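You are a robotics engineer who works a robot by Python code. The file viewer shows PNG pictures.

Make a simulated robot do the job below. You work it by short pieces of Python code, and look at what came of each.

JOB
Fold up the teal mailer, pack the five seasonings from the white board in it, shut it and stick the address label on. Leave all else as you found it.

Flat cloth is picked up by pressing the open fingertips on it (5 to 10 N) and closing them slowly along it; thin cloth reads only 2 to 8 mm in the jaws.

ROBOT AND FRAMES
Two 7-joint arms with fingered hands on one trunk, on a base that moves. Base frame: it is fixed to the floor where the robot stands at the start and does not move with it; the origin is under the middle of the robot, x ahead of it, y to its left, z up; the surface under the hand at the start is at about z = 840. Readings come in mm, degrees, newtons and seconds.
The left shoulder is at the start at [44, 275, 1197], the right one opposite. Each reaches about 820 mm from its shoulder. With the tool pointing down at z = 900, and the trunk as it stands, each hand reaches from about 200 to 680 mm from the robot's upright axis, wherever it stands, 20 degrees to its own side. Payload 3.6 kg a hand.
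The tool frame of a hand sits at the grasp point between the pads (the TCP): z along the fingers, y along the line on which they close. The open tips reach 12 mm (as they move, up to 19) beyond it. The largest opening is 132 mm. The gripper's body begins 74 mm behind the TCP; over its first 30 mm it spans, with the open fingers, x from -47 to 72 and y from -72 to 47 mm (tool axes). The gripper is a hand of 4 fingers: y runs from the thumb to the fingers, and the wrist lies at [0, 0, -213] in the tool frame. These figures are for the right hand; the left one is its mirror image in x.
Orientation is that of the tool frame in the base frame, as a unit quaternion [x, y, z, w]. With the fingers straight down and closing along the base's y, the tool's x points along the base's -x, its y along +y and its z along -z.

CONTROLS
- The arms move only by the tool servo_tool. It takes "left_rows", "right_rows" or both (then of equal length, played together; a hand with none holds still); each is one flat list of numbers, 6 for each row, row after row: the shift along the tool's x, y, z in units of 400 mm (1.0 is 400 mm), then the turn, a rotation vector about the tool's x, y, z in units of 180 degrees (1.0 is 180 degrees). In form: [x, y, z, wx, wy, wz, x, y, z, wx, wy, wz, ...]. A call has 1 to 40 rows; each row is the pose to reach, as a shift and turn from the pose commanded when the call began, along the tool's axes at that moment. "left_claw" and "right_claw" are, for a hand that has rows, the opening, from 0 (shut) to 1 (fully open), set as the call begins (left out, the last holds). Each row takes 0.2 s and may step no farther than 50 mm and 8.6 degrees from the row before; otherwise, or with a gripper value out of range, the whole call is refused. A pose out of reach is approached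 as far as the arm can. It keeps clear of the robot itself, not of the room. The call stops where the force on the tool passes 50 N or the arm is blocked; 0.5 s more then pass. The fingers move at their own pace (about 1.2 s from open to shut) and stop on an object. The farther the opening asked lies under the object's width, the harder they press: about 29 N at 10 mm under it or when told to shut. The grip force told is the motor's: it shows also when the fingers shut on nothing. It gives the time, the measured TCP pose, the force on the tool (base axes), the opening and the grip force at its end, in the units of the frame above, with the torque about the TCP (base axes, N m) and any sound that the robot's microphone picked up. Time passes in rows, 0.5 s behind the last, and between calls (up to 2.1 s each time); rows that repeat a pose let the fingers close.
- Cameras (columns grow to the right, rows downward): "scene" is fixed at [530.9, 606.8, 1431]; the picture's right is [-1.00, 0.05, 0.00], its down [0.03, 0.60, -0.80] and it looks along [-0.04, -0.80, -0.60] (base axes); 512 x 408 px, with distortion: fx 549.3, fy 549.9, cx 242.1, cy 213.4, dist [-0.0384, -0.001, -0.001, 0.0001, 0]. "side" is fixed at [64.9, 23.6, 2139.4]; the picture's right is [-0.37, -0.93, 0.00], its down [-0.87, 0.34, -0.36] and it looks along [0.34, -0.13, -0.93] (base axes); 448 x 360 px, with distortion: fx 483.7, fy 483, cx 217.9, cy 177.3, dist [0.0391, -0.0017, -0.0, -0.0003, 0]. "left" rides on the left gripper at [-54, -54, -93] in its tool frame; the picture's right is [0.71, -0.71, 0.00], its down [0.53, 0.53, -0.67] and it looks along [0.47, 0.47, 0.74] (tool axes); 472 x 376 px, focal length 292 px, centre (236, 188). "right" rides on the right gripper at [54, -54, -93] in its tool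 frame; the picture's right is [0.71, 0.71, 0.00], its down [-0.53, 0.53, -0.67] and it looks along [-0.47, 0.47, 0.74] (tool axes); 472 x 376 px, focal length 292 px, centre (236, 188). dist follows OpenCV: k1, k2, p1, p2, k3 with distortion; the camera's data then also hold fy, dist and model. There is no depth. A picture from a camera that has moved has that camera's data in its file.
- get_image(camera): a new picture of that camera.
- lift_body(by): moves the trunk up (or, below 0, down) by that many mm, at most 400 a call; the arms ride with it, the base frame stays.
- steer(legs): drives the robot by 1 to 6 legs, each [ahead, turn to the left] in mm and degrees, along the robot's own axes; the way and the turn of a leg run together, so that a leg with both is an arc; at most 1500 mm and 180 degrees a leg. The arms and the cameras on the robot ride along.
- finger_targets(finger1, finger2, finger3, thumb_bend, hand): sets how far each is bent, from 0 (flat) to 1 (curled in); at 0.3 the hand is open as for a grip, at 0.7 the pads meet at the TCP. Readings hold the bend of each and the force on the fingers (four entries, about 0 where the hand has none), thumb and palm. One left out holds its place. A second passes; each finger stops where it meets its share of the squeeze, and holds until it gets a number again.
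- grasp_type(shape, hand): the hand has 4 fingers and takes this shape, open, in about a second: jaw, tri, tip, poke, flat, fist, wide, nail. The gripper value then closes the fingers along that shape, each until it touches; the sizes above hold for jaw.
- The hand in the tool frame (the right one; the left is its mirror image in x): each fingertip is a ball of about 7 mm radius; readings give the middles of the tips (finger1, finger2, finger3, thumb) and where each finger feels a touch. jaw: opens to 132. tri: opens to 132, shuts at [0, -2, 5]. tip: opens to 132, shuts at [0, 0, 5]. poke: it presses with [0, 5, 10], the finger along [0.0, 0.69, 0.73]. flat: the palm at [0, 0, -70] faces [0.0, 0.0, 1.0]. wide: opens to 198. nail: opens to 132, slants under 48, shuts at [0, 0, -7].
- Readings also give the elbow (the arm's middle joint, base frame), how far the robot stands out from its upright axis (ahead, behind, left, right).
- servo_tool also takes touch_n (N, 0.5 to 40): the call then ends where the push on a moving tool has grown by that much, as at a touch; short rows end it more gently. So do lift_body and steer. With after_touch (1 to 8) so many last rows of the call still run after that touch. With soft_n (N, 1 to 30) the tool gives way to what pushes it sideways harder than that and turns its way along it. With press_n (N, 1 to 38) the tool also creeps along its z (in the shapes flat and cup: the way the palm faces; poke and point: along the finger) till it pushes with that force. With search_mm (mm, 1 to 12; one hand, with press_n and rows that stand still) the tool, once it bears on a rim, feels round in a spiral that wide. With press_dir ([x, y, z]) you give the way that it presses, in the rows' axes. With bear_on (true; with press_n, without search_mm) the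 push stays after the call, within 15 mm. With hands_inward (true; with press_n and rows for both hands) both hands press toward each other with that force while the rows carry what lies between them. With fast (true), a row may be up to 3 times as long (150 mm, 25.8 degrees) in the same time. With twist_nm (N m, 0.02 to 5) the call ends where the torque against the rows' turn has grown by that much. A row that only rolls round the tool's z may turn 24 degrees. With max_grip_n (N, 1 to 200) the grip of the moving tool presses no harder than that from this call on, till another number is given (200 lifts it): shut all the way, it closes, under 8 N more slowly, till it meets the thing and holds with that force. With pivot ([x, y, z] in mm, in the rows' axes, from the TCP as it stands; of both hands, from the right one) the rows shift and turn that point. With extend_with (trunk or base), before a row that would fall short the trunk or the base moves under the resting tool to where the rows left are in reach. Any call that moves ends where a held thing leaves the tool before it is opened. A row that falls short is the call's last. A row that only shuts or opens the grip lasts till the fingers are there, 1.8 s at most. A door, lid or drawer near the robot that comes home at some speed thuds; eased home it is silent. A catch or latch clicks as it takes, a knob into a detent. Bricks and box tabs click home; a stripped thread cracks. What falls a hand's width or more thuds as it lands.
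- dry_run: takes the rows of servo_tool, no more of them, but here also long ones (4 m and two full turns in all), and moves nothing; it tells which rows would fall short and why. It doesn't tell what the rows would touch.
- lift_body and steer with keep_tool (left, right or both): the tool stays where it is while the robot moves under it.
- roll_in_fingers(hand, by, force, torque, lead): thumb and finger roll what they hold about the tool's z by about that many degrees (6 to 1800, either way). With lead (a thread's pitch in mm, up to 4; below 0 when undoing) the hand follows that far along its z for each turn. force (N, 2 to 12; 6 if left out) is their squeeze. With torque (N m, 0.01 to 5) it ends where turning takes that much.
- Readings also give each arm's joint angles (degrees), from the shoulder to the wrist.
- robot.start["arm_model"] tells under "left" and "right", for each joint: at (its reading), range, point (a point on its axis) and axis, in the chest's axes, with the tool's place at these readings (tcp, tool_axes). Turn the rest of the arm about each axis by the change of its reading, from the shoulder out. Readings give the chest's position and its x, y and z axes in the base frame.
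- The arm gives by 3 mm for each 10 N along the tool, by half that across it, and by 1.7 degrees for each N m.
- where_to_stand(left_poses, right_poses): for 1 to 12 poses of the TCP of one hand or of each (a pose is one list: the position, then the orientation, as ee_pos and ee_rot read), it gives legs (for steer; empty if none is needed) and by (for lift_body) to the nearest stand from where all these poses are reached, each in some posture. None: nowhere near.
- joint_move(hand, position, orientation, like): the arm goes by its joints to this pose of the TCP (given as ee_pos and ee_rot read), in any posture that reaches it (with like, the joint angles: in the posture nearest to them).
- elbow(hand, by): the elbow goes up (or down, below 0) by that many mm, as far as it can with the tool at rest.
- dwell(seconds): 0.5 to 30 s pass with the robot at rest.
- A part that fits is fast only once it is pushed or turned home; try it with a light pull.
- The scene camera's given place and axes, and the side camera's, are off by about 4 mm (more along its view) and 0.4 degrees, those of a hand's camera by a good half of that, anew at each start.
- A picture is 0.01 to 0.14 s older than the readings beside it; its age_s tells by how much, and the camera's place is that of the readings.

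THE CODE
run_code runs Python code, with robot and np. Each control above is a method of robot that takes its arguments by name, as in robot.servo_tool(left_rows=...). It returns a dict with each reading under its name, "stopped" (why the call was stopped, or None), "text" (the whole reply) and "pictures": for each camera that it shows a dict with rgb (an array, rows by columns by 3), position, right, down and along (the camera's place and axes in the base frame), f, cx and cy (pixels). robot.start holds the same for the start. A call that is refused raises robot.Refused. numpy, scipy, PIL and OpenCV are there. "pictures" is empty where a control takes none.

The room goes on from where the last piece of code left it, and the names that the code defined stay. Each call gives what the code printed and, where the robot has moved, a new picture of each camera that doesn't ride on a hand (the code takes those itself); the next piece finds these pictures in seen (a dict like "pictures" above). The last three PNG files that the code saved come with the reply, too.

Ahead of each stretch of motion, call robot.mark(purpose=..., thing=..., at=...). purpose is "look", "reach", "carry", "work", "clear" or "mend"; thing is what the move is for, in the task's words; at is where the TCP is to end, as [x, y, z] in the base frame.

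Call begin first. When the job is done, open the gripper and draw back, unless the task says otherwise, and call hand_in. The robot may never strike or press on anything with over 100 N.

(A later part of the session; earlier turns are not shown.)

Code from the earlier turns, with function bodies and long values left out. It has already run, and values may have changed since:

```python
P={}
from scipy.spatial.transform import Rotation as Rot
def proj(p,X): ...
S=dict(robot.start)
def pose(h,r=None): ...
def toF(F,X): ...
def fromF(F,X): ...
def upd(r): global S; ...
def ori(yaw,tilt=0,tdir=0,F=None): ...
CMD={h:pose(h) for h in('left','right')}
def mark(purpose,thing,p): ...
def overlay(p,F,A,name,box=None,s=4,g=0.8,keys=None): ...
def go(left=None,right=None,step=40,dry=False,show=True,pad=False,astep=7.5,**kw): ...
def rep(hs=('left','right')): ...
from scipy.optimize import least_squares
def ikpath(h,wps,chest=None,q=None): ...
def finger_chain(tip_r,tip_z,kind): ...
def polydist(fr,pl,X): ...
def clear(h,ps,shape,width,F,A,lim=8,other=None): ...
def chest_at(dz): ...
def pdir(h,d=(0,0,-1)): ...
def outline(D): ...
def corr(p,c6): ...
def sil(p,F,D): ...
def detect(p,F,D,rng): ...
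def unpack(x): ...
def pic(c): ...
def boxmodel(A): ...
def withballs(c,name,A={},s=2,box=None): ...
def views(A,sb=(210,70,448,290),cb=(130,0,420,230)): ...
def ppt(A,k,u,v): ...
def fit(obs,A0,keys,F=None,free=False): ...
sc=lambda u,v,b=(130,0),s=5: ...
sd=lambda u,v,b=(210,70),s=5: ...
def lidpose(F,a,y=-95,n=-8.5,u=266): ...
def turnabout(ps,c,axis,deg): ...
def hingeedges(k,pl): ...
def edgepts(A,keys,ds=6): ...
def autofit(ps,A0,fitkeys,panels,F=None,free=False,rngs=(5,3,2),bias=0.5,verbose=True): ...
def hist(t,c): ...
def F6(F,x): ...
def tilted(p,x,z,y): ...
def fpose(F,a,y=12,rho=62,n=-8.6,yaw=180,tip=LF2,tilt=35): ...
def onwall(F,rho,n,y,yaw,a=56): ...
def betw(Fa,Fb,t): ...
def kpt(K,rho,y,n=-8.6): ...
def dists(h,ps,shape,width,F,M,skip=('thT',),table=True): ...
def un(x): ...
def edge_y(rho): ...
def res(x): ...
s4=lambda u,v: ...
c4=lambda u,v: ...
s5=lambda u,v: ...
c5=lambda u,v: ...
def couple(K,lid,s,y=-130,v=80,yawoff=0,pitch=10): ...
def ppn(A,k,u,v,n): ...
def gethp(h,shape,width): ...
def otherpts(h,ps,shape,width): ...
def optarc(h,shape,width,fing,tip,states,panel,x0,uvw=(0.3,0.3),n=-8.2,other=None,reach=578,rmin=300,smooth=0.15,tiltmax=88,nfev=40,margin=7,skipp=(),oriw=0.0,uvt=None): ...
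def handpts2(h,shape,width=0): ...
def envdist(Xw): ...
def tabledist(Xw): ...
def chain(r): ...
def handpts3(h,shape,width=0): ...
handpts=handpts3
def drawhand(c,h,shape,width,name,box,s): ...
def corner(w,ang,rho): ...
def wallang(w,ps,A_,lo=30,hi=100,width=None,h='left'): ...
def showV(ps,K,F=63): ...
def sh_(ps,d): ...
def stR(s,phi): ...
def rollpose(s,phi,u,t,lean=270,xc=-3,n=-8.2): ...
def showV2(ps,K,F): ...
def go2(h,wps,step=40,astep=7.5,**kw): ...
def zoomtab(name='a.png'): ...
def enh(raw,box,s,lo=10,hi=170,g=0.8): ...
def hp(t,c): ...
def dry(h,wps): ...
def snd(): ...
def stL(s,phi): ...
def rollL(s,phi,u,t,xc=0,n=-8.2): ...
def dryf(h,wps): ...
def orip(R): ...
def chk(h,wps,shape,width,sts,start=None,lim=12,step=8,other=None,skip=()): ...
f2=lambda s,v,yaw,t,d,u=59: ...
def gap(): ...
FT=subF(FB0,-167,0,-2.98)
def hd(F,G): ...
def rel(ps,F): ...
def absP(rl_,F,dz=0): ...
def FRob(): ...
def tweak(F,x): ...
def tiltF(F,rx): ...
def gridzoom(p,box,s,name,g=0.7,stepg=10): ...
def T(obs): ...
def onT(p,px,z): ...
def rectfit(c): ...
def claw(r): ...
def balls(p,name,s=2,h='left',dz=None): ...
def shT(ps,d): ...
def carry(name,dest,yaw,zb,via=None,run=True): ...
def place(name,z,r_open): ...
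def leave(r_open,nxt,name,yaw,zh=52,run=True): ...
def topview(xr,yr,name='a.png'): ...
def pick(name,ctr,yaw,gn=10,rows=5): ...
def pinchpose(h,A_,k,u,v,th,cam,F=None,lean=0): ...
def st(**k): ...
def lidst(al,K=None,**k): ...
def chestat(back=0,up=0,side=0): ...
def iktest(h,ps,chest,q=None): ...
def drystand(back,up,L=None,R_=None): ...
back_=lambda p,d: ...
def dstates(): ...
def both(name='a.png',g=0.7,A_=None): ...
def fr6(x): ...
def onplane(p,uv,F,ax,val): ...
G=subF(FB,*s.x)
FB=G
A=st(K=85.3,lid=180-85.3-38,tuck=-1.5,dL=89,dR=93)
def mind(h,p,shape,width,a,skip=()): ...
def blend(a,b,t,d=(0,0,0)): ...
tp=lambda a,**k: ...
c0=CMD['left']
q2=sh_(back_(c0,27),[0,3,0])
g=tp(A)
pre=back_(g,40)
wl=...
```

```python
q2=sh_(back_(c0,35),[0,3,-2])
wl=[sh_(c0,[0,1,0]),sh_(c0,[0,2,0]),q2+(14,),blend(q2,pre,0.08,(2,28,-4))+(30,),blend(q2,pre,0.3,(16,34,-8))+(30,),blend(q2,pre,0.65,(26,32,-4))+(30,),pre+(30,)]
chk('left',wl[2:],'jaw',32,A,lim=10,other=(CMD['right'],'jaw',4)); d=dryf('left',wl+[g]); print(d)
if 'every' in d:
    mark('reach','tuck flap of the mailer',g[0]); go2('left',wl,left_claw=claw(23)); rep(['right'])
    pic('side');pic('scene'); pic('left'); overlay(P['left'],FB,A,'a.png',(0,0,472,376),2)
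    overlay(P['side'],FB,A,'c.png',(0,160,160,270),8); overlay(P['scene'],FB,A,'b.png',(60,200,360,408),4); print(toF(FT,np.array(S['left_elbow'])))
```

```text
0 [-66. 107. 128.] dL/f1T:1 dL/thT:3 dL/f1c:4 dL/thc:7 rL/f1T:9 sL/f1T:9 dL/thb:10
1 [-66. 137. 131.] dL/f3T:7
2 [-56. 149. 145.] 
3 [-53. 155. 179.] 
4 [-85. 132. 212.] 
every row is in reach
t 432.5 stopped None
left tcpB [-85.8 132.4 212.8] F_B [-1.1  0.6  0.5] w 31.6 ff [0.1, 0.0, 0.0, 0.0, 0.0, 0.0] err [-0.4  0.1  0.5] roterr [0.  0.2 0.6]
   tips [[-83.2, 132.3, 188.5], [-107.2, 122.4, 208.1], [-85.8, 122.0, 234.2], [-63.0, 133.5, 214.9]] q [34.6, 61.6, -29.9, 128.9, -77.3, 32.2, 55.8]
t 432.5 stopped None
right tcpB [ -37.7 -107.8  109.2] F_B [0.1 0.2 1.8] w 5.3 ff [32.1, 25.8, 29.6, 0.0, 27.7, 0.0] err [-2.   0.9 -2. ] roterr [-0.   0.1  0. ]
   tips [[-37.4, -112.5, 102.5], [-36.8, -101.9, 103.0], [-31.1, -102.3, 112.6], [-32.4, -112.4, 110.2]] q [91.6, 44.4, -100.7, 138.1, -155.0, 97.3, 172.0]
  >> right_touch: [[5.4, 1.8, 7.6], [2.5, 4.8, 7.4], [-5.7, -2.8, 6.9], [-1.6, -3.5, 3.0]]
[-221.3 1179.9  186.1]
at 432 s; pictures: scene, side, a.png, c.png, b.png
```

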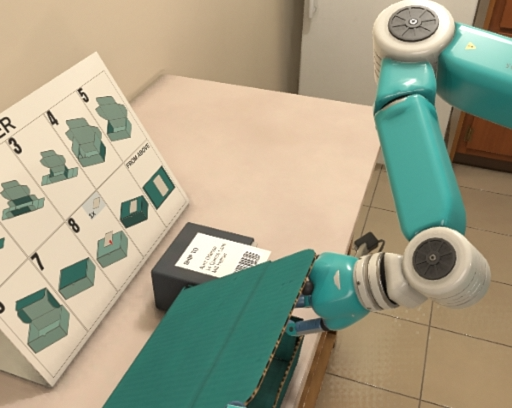

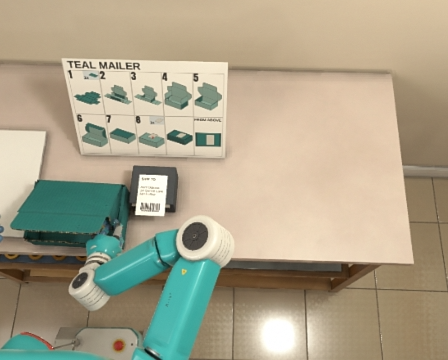

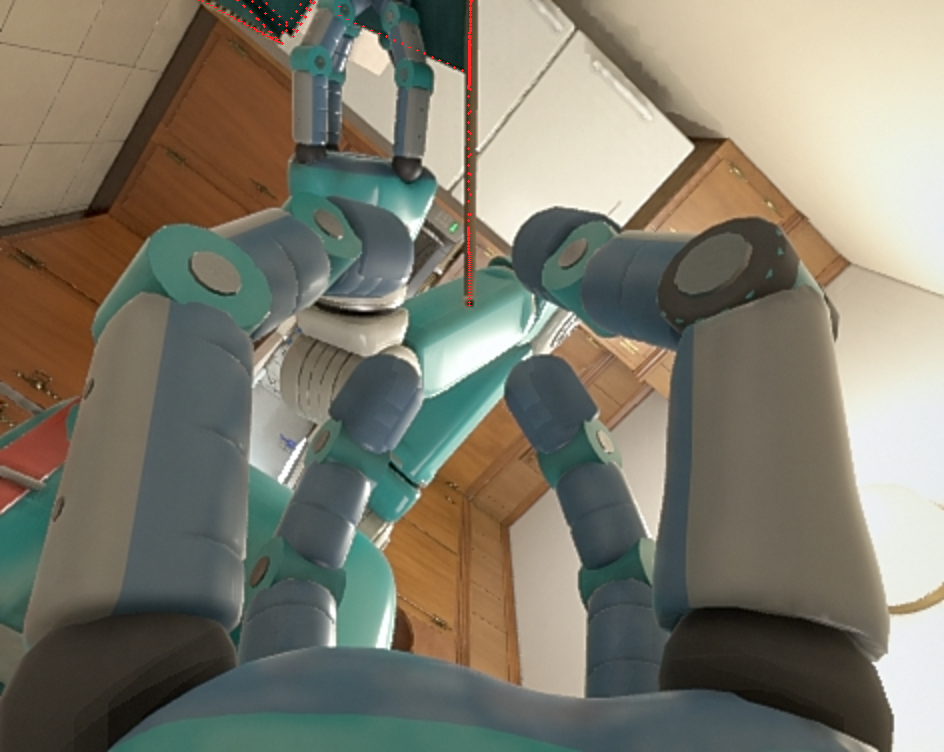

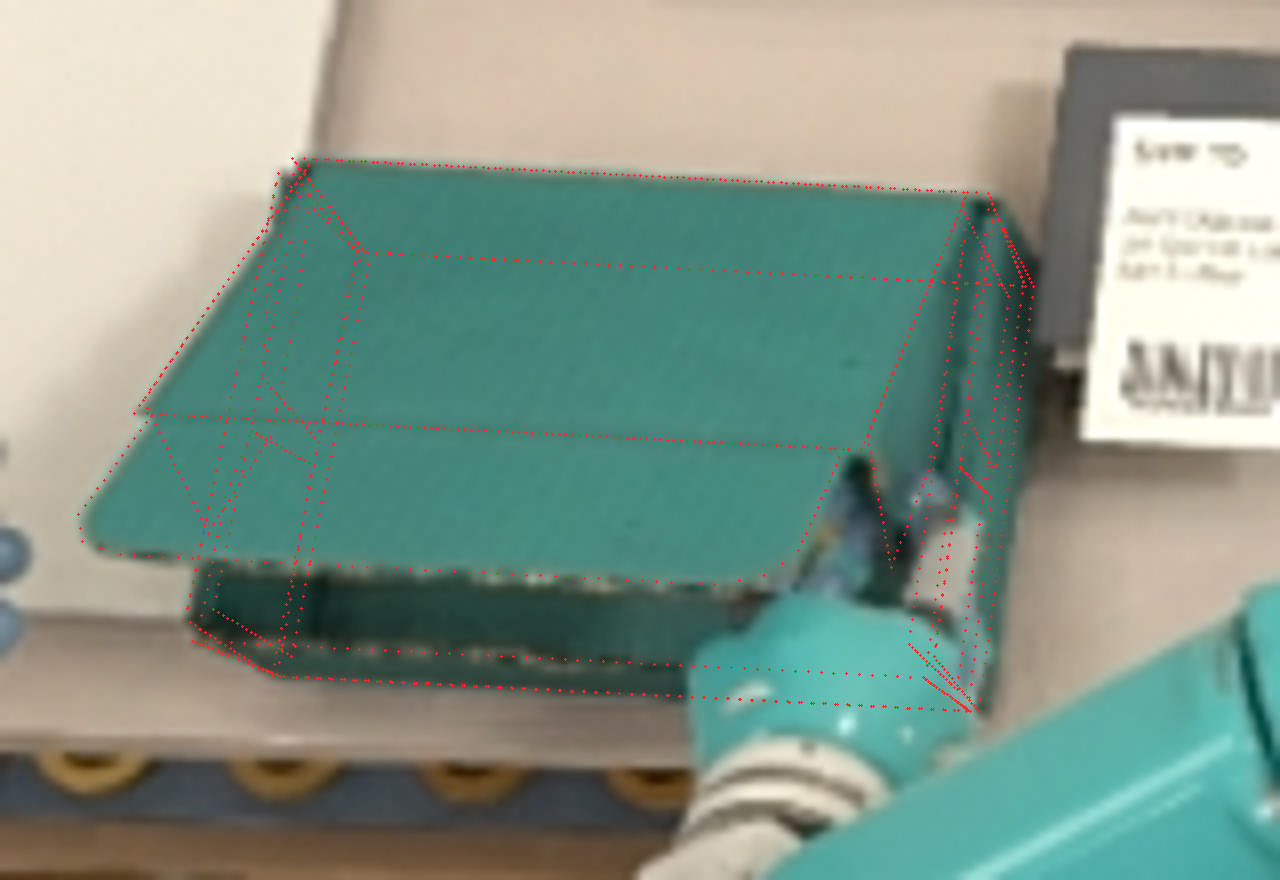

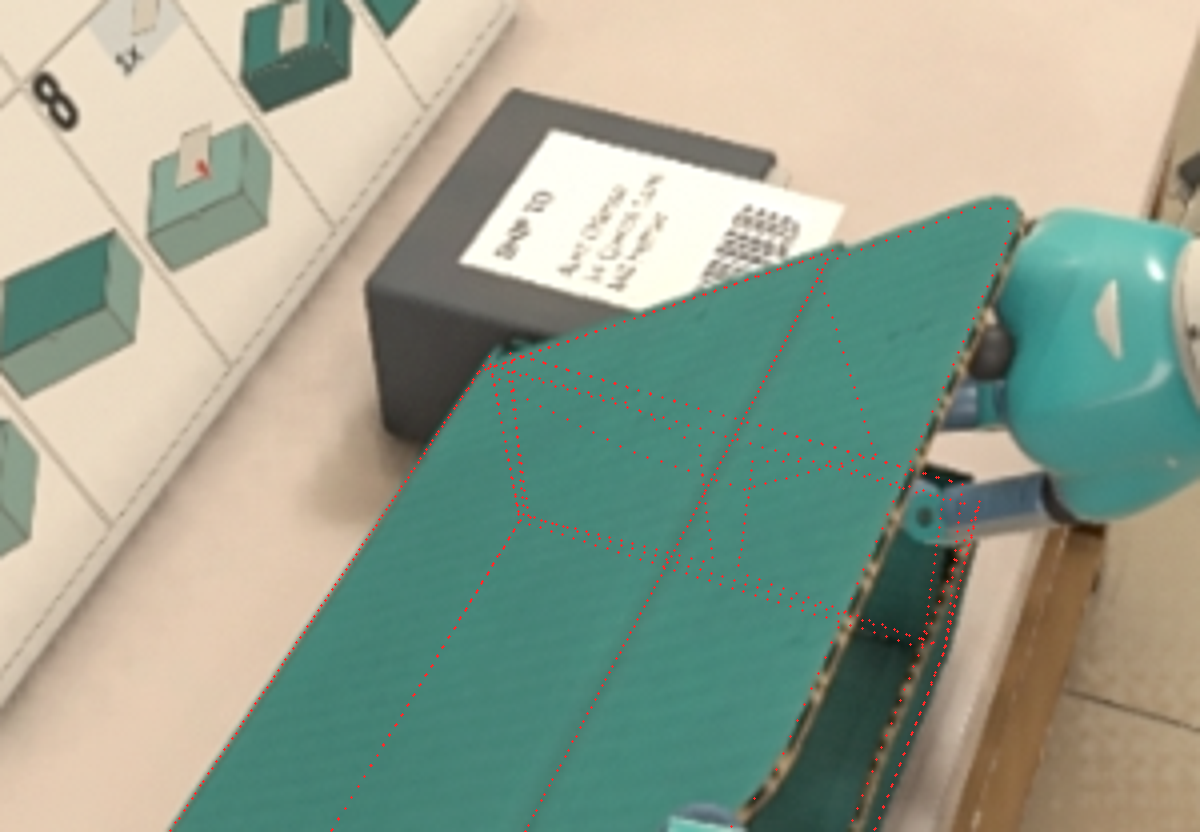

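```python
mark('reach','tuck flap of the mailer',g[0]); go(left=[g],step=14,show=False); print(S['left_finger forces'],S['stopped'])
if max(S['left_finger forces'])<1: go(left=[g]*2,left_claw=0.0,max_grip_n=25)
pic('left'); overlay(P['left'],FB,A,'a.png',(0,0,472,376),2)
RR=45; a_=RR/np.sqrt(2)
def lidtop(a,u=112,gap=0,y=0,tilt=0,tdir=0,yaw=135):
    """right hand, diagonal jaw; the mid point of its two front tips rests on the lid"""
    R=ori(yaw,tilt,tdir); R0=ori(yaw); tipv=R0.T@(FB[1]@np.array([-a_,0,0]))+np.array([0,0,5.])
    return fromF(FB,ppn(a,'lid',u,y,-(8.35+gap)))-R@tipv,R
r0=CMD['right']; r2=sh_(back_(r0,33),[0,-3,-2]); gl=lidtop(A,gap=2)
wr1=[sh_(r0,[0,-1,0]),sh_(r0,[0,-2,0]),r2+(14,),blend(r2,gl,0.1,(-6,-44,-2))+(30,),blend(r2,gl,0.35,(-12,-100,10))+(35,)]
wr2=[blend(r2,gl,0.7,(-6,-105,45))+(40,),blend(r2,gl,0.95,(0,-45,40))+(40,),sh_(gl,[4,-6,18])+(35,),gl+(10,)]
chk('right',wr1[2:],'jaw',32,A,lim=12); chk('right',wr2,'jaw',76,A,lim=14,start=wr1[-1][:2],other=(g,'jaw',4)); print(dryf('right',wr1+wr2))
```

```text
[0.0, 0.0, 0.1, 0.1, 0.0, 0.1] None
t 435.2 stopped None
left tcpB [-75.7  95.7 204.7] F_B [-0.2 -1.9 -0.1] w 5.5 ff [25.2, 25.3, 22.4, 0.1, 23.3, 0.0] err [-0.9  1.   1.1] roterr [-0.   0.3  0.5]
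   tips [[-74.5, 92.6, 197.6], [-81.3, 90.9, 202.7], [-75.4, 90.9, 212.2], [-67.6, 94.1, 204.9]] q [40.7, 56.2, -37.3, 127.0, -88.6, 30.3, 64.7]
  >> left_touch: [[-3.7, -2.4, 5.8], [2.2, 4.8, 7.6], [4.9, 2.9, 7.9], [-1.9, -5.2, 4.3]]
0 [ -63. -112.  127.] dR/f3T:5 dR/f2T:6 dR/f3c:8 dR/f1T:9 rR/f1T:9 sR/f1T:9 dR/f2c:10 dR/thT:10 dR/f3b:12
1 [ -60. -144.  128.] dR/f3T:1 dR/f3c:8 dR/f2T:10 tuck/f3a:12
2 [ -42. -173.  149.] 
0 [  -2. -138.  196.] lid/f2T:-4 tuck/f2T:-2 tuck/f2b:-1 tuck/f2c:-1 dR/f2T:1 lid/f2c:1 tuck/f2a:3 dR/f2c:11
1 [ 28. -51. 199.] lid/f2T:5 tuck/f2T:5 tuck/f2c:9 dR/f2T:11 lid/f2c:12 tuck/f2b:12
2 [ 37.  -6. 179.] 
3 [ 33.   0. 161.] lid/f1T:2 lid/f2T:2 lid/f1c:8 lid/f2c:8 lid/f1b:13 lid/f2b:13
right hand would fall short: row 6, 7 (row 6: joint 4, 7 at its end (1 is at the shoulder); short by 9.0 mm and 1.0 degrees; another posture of the arm reaches the last pose; with extend_with the robot looks for a place from which the rows are in reach)
at 435 s; pictures: scene, side, a.png
```

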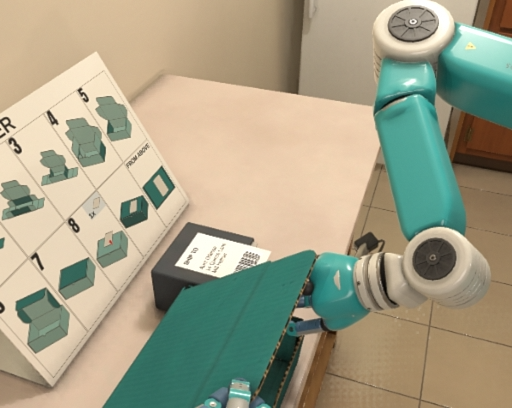

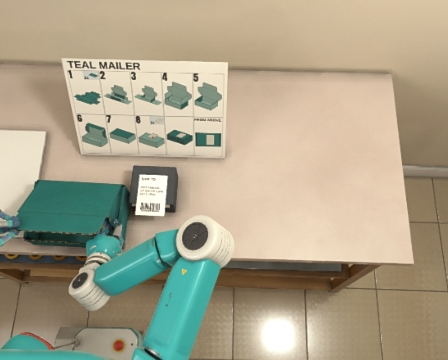

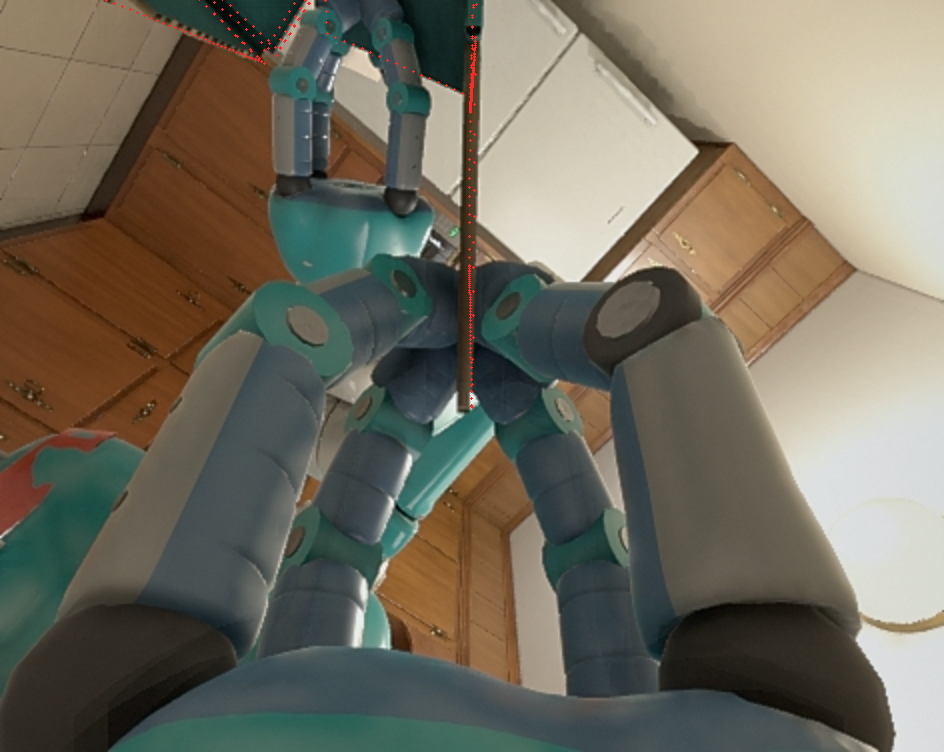

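```python
r2=sh_(back_(r0,37),[0,-3,-2]); gl=lidtop(A,gap=2,tilt=14,tdir=270)
print(toF(FB,np.array([gl[0]+gl[1]@np.array(v) for v in([RR,0,5],[0,RR,5],[-RR,0,5],[0,-RR,5])])).round(1))
gl=lidtop(A,gap=2,tilt=10,tdir=180)
wr1=[sh_(r0,[0,-1,0]),sh_(r0,[0,-2,0]),r2+(14,),blend(r2,gl,0.08,(-8,-44,-2))+(30,),blend(r2,gl,0.35,(-12,-105,10))+(35,)]
wr2=[blend(r2,gl,0.7,(-4,-130,62))+(40,),blend(r2,gl,0.95,(0,-60,55))+(40,),sh_(gl,[6,-10,22])+(35,),gl+(12,)]
chk('right',wr1[2:],'jaw',32,A,lim=12); chk('right',wr2,'jaw',76,A,lim=14,start=wr1[-1][:2],other=(g,'jaw',4))
for b in(40,60): print(b,drystand(b,0,R_=[w_[:2] for w_ in wr1+wr2]+[lidtop(lidst(al),tilt=t,tdir=180) for al,t in((25,6),(12,3),(-1,0))]),'|',drystand(b,0,L=[tp(st(tuck=t)) for t in(20,40,60,80)]))
```

```text
[[  1.  -30.9 148.1]
 [  1.   30.9 163.4]
 [ 64.6  30.9 163.4]
 [ 64.6 -30.9 148.1]]
0 [ -67. -112.  129.] dR/f3T:5 dR/f2T:6 dR/f3c:8 dR/f1T:9 dR/f2c:10 dR/thT:10 rR/f1T:10
1 [ -67. -147.  130.] dR/f3T:6
2 [ -44. -178.  152.] 
0 [  -2. -163.  217.] 
1 [ 27. -66. 219.] 
2 [ 37. -10. 188.] 
3 [ 31.  -0. 166.] lid/f1T:2 lid/f2T:2 lid/f1c:7 lid/f2c:7 lid/f1b:11 lid/f2b:11
40 every row is in reach | every row is in reach
60 every row is in reach | every row is in reach
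at 435 s; pictures: scene, side
```

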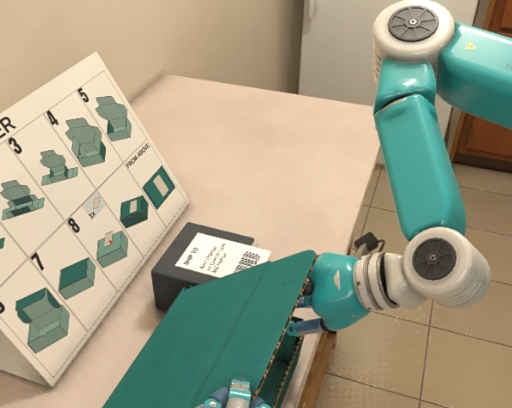

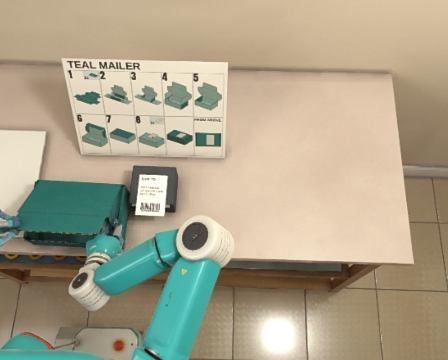

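```python
mark('clear','dust flap of the mailer',wr1[-1][0])
r=upd(robot.steer(legs=[[-55,0]],keep_tool='both')); print(r['stopped'],toF(FT,FRob()[0])); rep()
ok=all(np.linalg.norm(pose(h)[0]-CMD[h][0])<6 for h in('left','right')) and 'every' in dryf('right',wr1+wr2); print(ok)
if ok:
    go2('right',wr1,right_claw=claw(23)); rep(['left'])
pic('side');pic('scene'); pic('right'); overlay(P['right'],FB,A,'a.png',(0,0,472,376),2)
overlay(P['side'],FB,A,'c.png',(0,160,160,270),8); overlay(P['scene'],FB,A,'b.png',(60,200,360,408),4)
```

```text
None [-453.2  647.3    0. ]
t 437.6 stopped None
left tcpB [-76.3  95.7 204.7] F_B [ 0.4 -0.8 -0.3] w 5.6 ff [28.0, 27.3, 24.8, 0.1, 25.5, 0.1] err [-1.5  1.   1.1] roterr [-0.   0.3  0.5]
   tips [[-75.1, 92.6, 197.6], [-81.9, 91.0, 202.7], [-76.0, 91.0, 212.2], [-68.1, 94.2, 204.9]] q [43.8, 50.6, -36.2, 114.3, -78.7, 35.3, 51.9]
right tcpB [ -37.6 -107.8  109.4] F_B [1.1 0.8 2. ] w 4.7 ff [34.7, 25.6, 31.7, 0.0, 26.3, 0.1] err [-2.   0.9 -1.8] roterr [-0.1  0.  -0. ]
   tips [[-37.3, -112.4, 102.7], [-36.7, -101.9, 103.2], [-31.0, -102.3, 112.8], [-32.3, -112.4, 110.4]] q [91.6, 46.1, -100.0, 128.0, -154.9, 86.9, 166.3]
  >> left_touch: [[-4.7, -2.2, 6.1], [2.2, 5.1, 6.4], [5.8, 3.6, 6.5], [-1.2, -4.7, 4.2]]
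  >> right_touch: [[5.1, 3.2, 8.1], [2.9, 5.0, 7.0], [-5.2, -3.1, 8.1], [-0.6, -4.1, 3.8]]
True
t 439.9 stopped None
right tcpB [ -46.6 -175.6  149.2] F_B [-0.9  0.1  0.4] w 33.0 ff [0.0, 0.0, 0.0, 0.0, 0.0, 0.1] err [-2.1  1.9 -2.9] roterr [0.  0.3 0.1]
   tips [[-56.5, -190.8, 133.5], [-55.0, -159.2, 135.0], [-30.7, -159.7, 156.2], [-31.4, -191.9, 155.6]] q [92.2, 65.9, -87.1, 130.6, -127.6, 74.7, 143.0]
t 439.9 stopped None
left tcpB [-76.6  95.6 204.6] F_B [-1.  -0.8  1.4] w 5.7 ff [27.4, 28.1, 24.3, 0.1, 26.9, 0.0] err [-1.7  0.9  1. ] roterr [-0.1  0.2  0.4]
   tips [[-75.3, 92.5, 197.5], [-82.2, 90.8, 202.6], [-76.3, 90.9, 212.1], [-68.4, 94.1, 204.8]] q [44.0, 50.7, -36.1, 114.4, -78.8, 35.2, 52.2]
  >> left_touch: [[-3.9, -2.1, 6.1], [2.1, 4.8, 7.0], [5.6, 3.0, 6.5], [-2.1, -4.6, 4.3]]
at 440 s; pictures: scene, side, a.png, c.png, b.png
```

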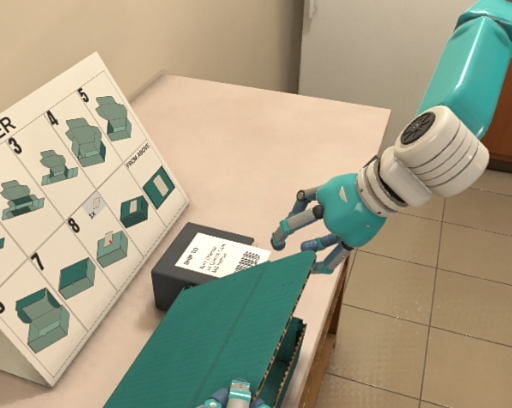

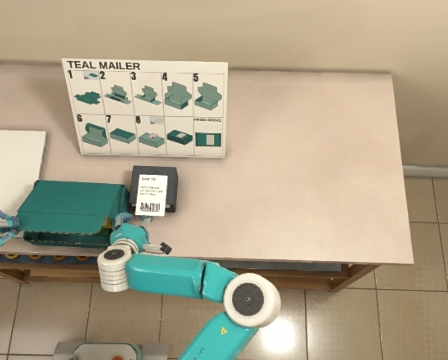

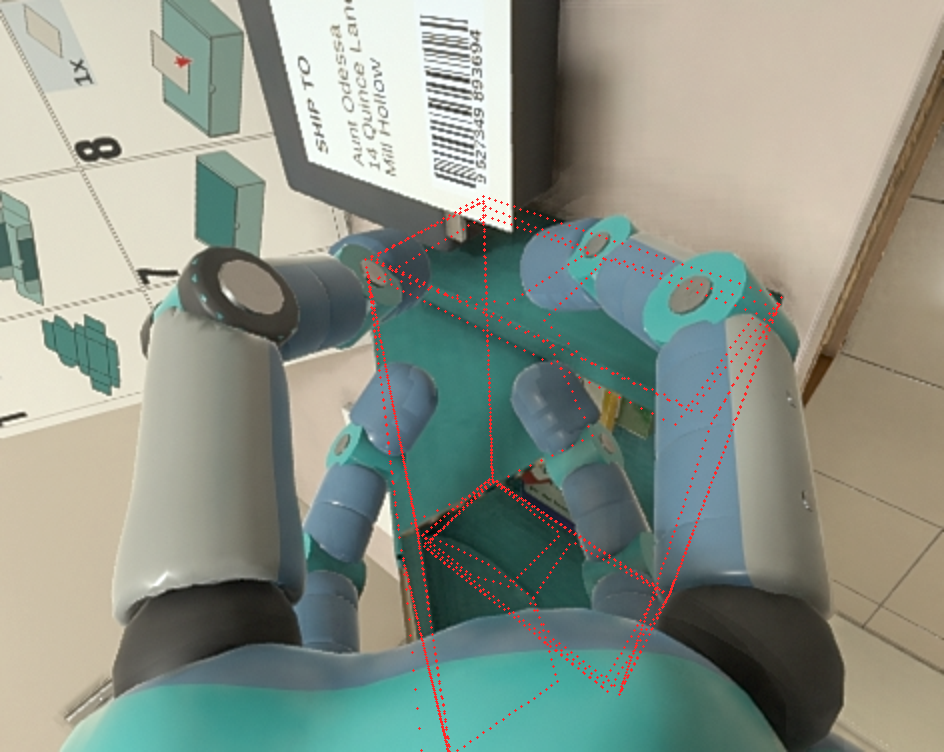

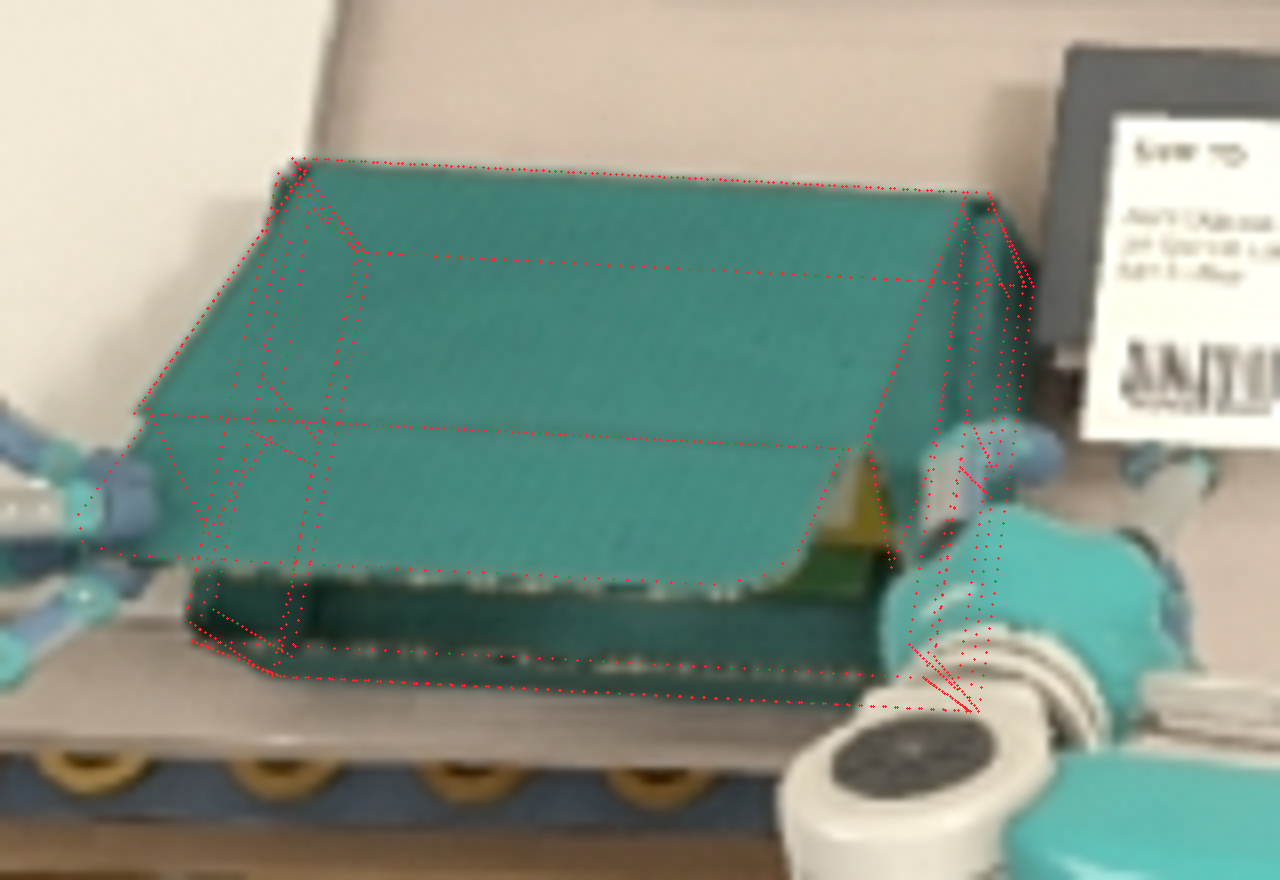

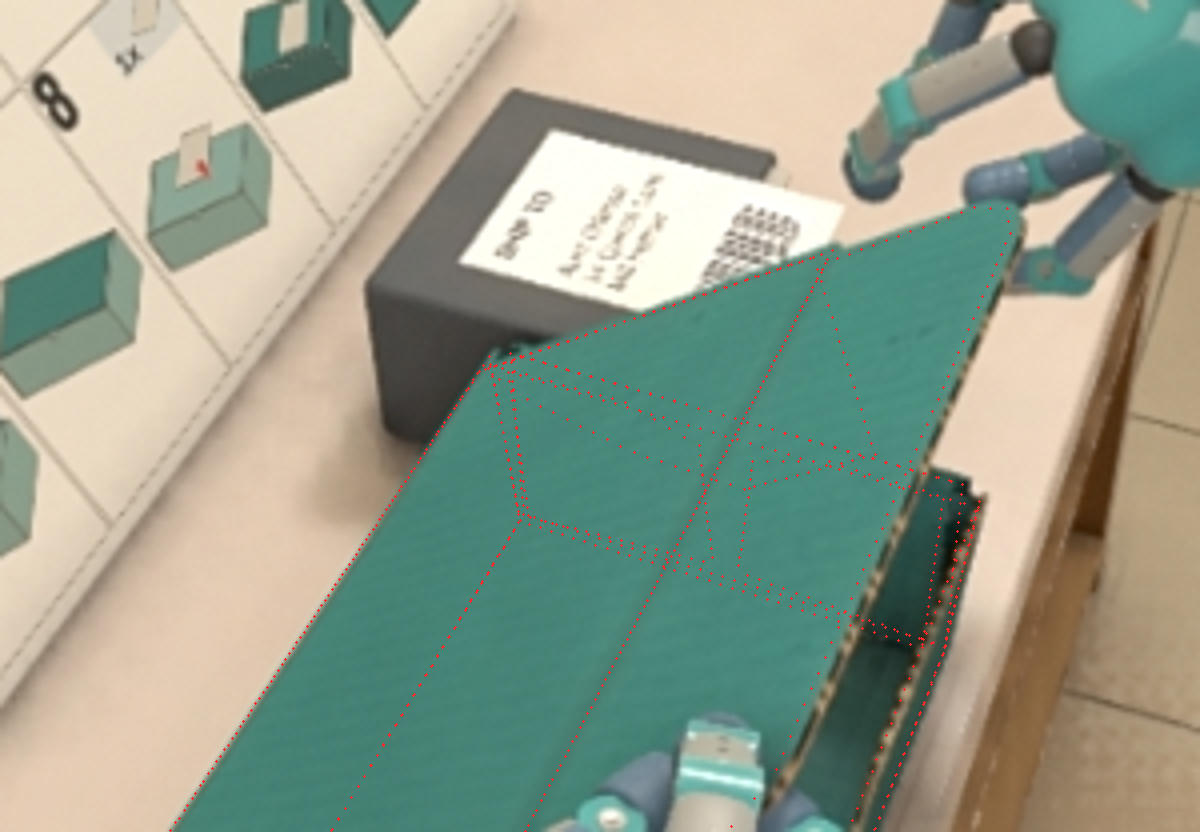

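```python
PLAB2=P['right']
sT=[st(tuck=t) for t in np.linspace(A['tuck'],80,13)[1:]]; TL=[tp(a) for a in sT]
chk('left',[TL[5],TL[-1]],'jaw',5,[A,sT[5],sT[-1]],lim=14,skip=('tuck',))
gl8=lidtop(A,gap=7,tilt=10,tdir=180); wr=wr2[:3]+[gl8+(12,)]
r=go(left=TL,right=wr,dry=True)
if 'short' not in r['text']:
    mark('work','tuck flap of the mailer',TL[-1][0]); go(left=TL,right=wr,right_claw=claw(RR)); print(S['left_wrist_torque'],toF(FT,np.array(S['left_elbow'])))
    pic('side');pic('scene'); both(A_=sT[-1])
    overlay(P['side'],FB,sT[-1],'c.png',(0,160,160,270),8); overlay(P['scene'],FB,sT[-1],'b.png',(60,200,360,408),4)
```

```text
0 [-87.  95. 170.] 
1 [-73.  95. 136.] 
12 rows every row is in reach []
t 442.8 stopped None
left tcpB [-74.5  94.8 135.4] F_B [-2.1 -0.5 -0.9] w 5.5 ff [44.8, 22.1, 37.6, 0.0, 22.1, 0.0] err [-1.1  0.1 -0.7] roterr [0.1 0.7 0.2]
   tips [[-66.8, 90.7, 136.4], [-73.3, 90.1, 129.5], [-81.8, 90.0, 136.8], [-73.1, 93.4, 143.2]] q [19.0, 19.6, -16.3, 98.2, -63.1, 50.0, -72.2]
right tcpB [ 34.8   1.2 169.2] F_B [2.8 0.3 4.8] w 74.7 ff [2.7, 3.4, 0.1, 0.1, 0.2, 0.0] err [ 0.3  1.2 -0.9] roterr [-0.1  0.1  0. ]
   tips [[5.9, -29.2, 159.2], [5.7, 31.3, 159.1], [66.1, 33.1, 169.8], [66.1, -30.4, 170.2]] q [101.9, 24.0, -82.2, 62.0, -84.4, 83.2, 105.5]
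  >> left_touch: [[-4.5, -3.5, 9.2], [1.9, 4.3, 5.3], [6.4, 3.2, 9.5], [-1.6, -4.0, 3.3]]
  >> right_touch: [[43.5, 4.4, 13.0], [4.1, 44.0, 12.8], -, -]
[0.14, 0.34, 0.0] [-309.4 1021.3   28.8]
at 443 s; pictures: scene, side, a.png, c.png, b.png
```

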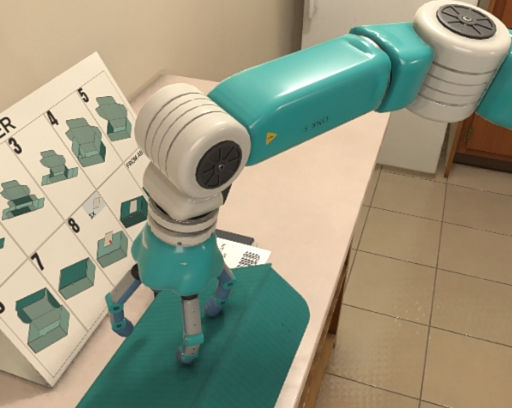

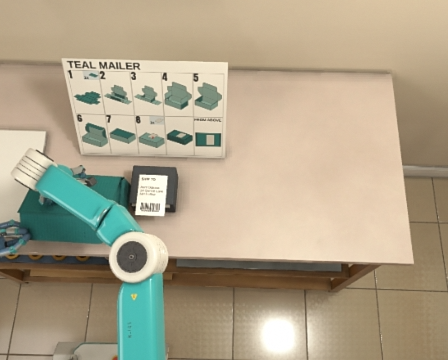

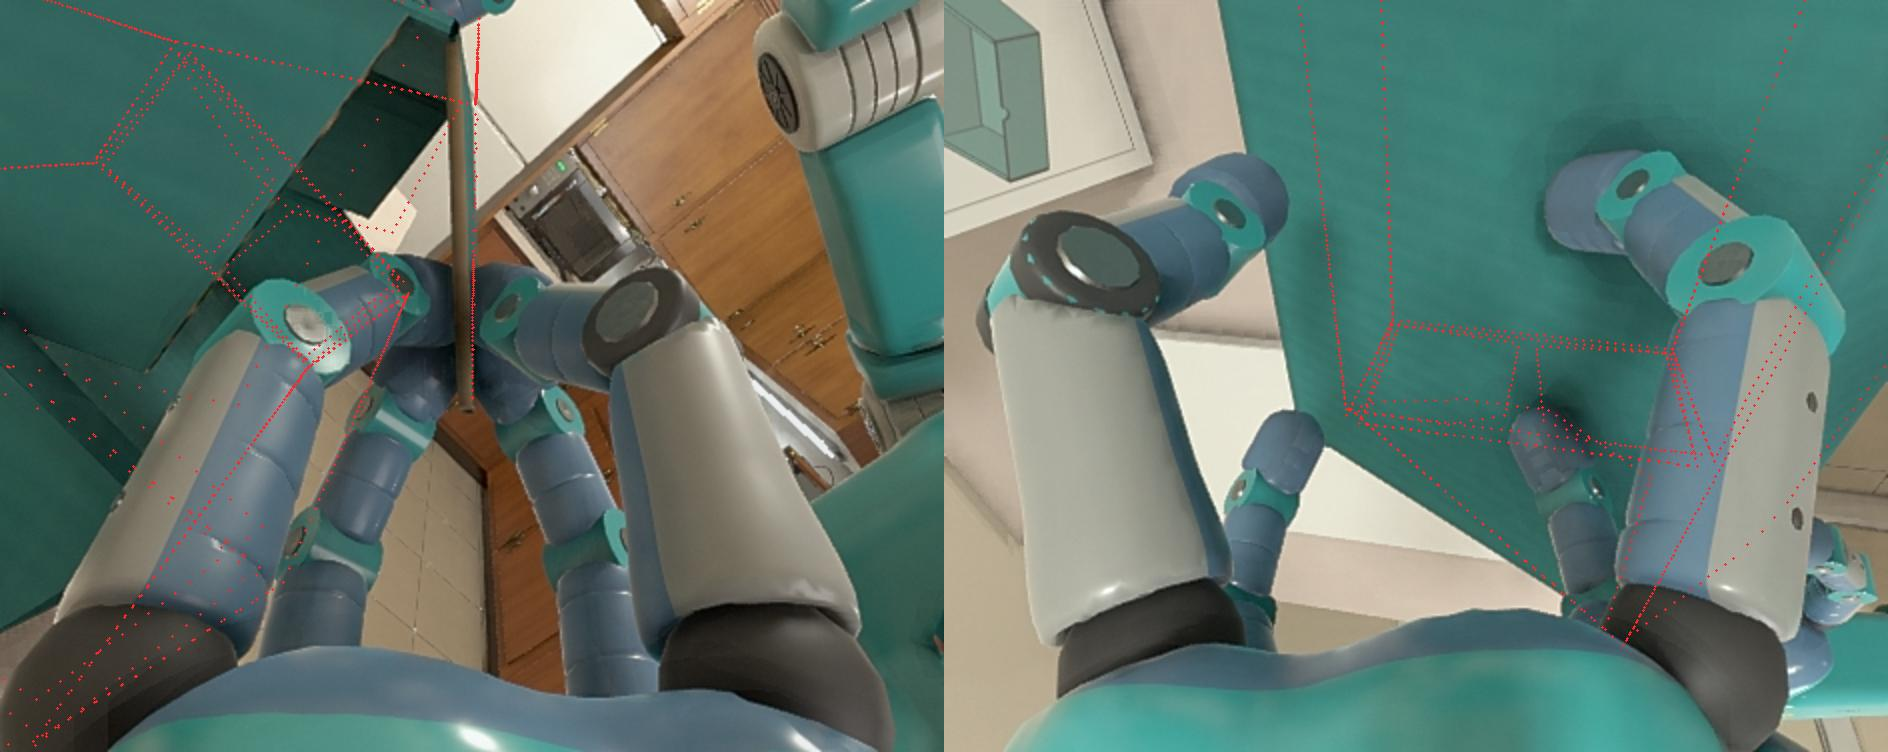

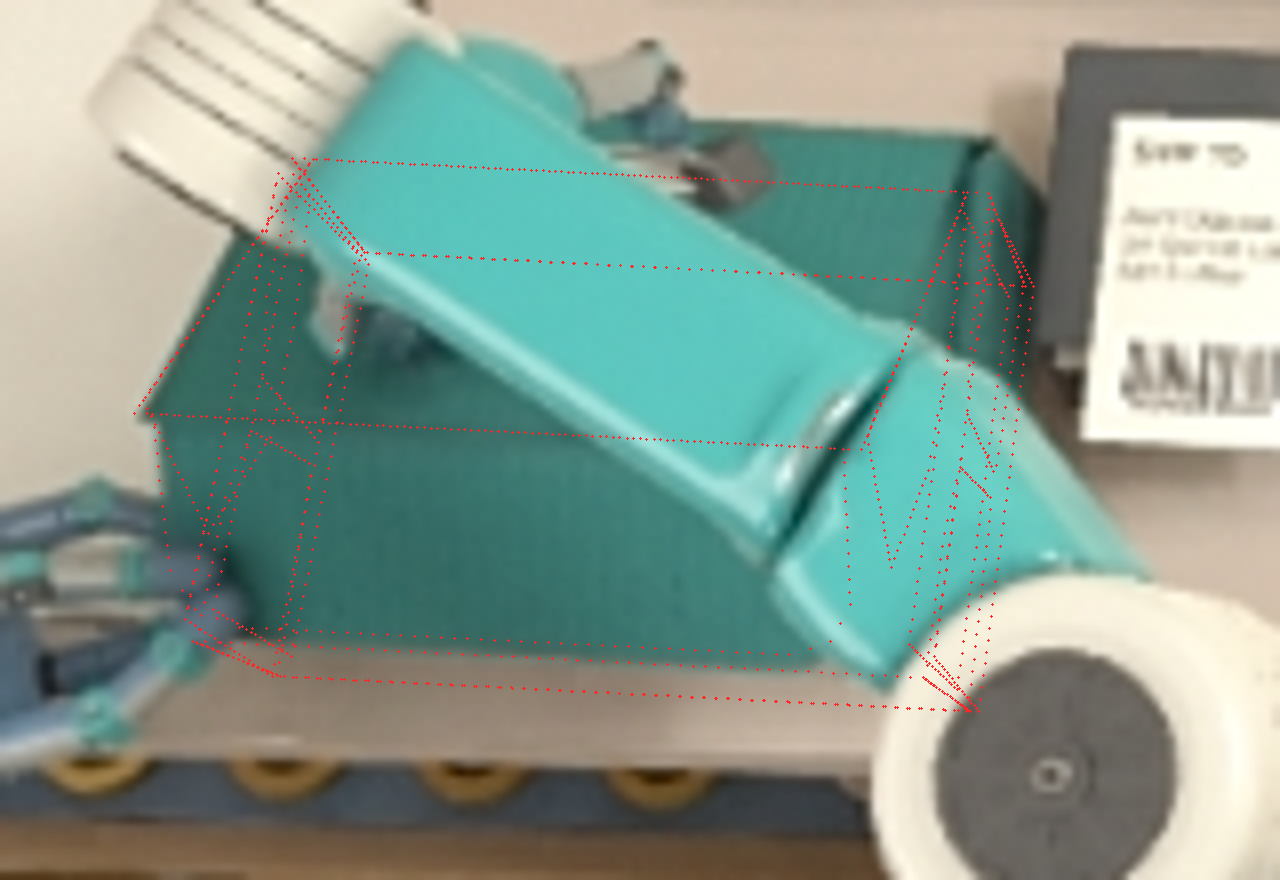

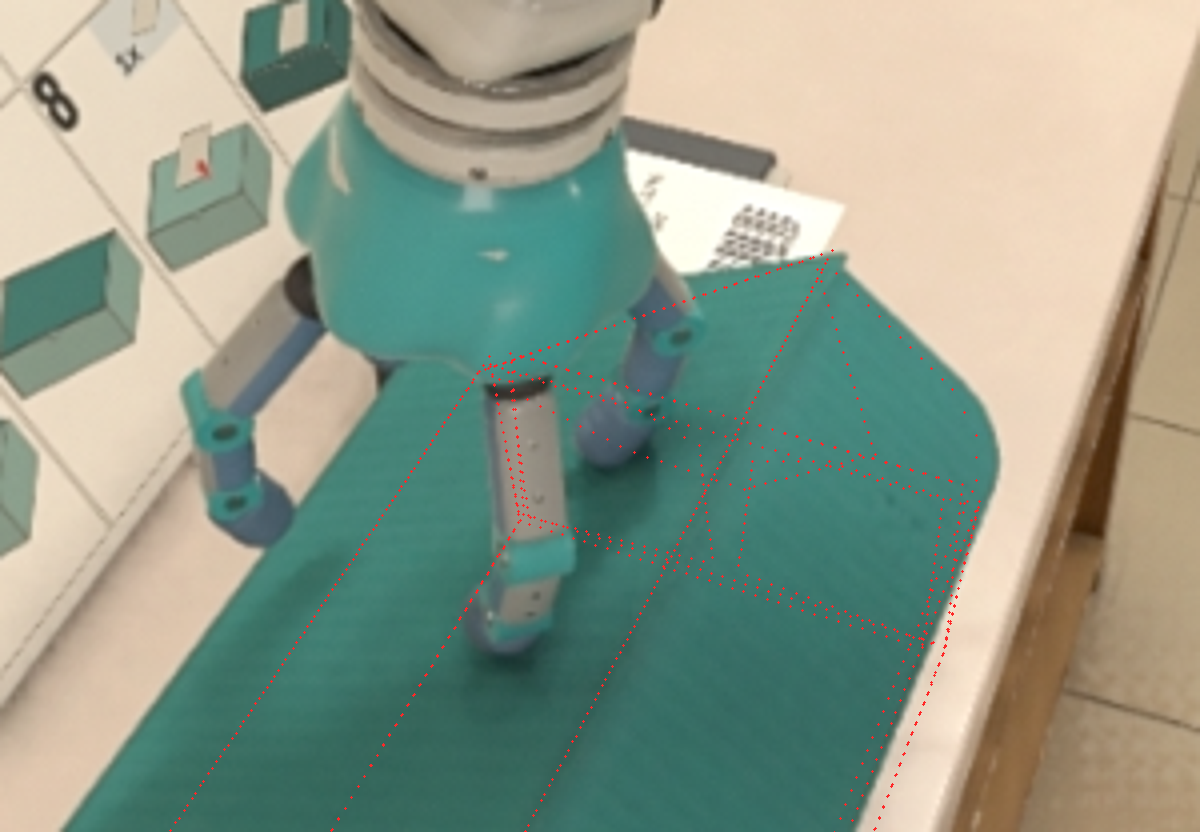

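```python
Lp,Rp,Sd,Sc=P['left'],P['right'],P['side'],P['scene']
enh(Lp,(0,0,260,376),3,0,160,0.7).save('a.png')
def fr6(x,F=None): F=F or FB; return (fromF(F,x[:3]),F[1]@Rot.from_rotvec(np.radians(x[3:6])).as_matrix())
def fit6(pts,lines,A0,keys,prior,x0=None):
    def res(x):
        a=dict(A0); a.update(dict(zip(keys,x[6:]))); G=fr6(x); out=[]
        for p,k,u,v,px in pts: out+=list(proj(p,fromF(G,ppt(a,k,u,v)))-px)
        for p,k,uv1,uv2,px in lines:
            a1,a2=[proj(p,fromF(G,ppt(a,k,*uv))) for uv in(uv1,uv2)]; t=(a2-a1)/np.linalg.norm(a2-a1); out.append((px-a1)@np.array([t[1],-t[0]]))
        return np.r_[out,prior(x,G,a)]
    s=least_squares(res,np.r_[np.zeros(6) if x0 is None else x0,[A0[k] for k in keys]]); a=dict(A0); a.update(dict(zip(keys,s.x[6:])))
    print(s.x[:6].round(1),dict(zip(keys,s.x[6:].round(1))),s.fun.round(1)); return a,fr6(s.x)
sd=lambda x,y:np.array([x/8,160+y/8]); sc=lambda x,y:np.array([60+x/4,200+y/4])
pts=[(Sd,'lid',0,-110,sd(972,140)),(Sd,'sR',78.5,76.5,sd(997,146)),(Sd,'lid',151,110,sd(140,418)),(Sc,'lid',151,-110,sc(845,255)),(Rp,'lid',0,110,np.array([175.5,214])),(Lp,'dL',68.5,118,np.array([73,186]))]
lines=[(Sc,'lid',(0,-100),(0,60),sc(65,832)),(Sc,'lid',(0,-100),(0,60),sc(385,388)),(Sc,'tuck',(71.5,-80),(71.5,60),sc(862,832)),(Sc,'tuck',(71.5,-80),(71.5,60),sc(975,540)),(Rp,'lid',(0,-20),(0,100),np.array([137,0])),(Rp,'lid',(0,110),(120,110),np.array([310,296])),(Sd,'tuck',(71.5,-80),(71.5,60),sd(400,648)),(Sd,'tuck',(71.5,-80),(71.5,60),sd(780,668)),(Lp,'dL',(68.5,65),(68.5,118),np.array([0,154])),(Lp,'dL',(68.5,118),(0,142.5),np.array([185,37]))]
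def pr(x,G,a): return [toF(FB,fromF(G,np.array([-76.5,s*120,0])))[2] for s in(1,-1)]+[(a['K']-85.5)/2]
A2,G2=fit6(pts,lines,sT[-1],['K','lid','tuck'],pr); print('alpha rel',180-A2['K']-A2['lid'])
overlay(Lp,G2,A2,'b.png',(0,0,472,376),2); overlay(Sd,G2,A2,'c.png',(0,160,160,270),8)
```

```text
[27.6 -2.7 10.4 -0.4 -7.8 -0.8] {'K': np.float64(86.2), 'lid': np.float64(59.7), 'tuck': np.float64(62.7)} [-0.2 -0.9  0.1  0.4  0.4  0.4  0.5  1.7  0.9 -0.4  1.1 -2.3  1.7  0.6  1.1 -0.6  0.3 -0.1 -0.5 -1.   2.3 -0.  -0.6  0.6  0.3]
alpha rel 34.121678014161105
at 443 s; pictures: a.png, b.png, c.png
```

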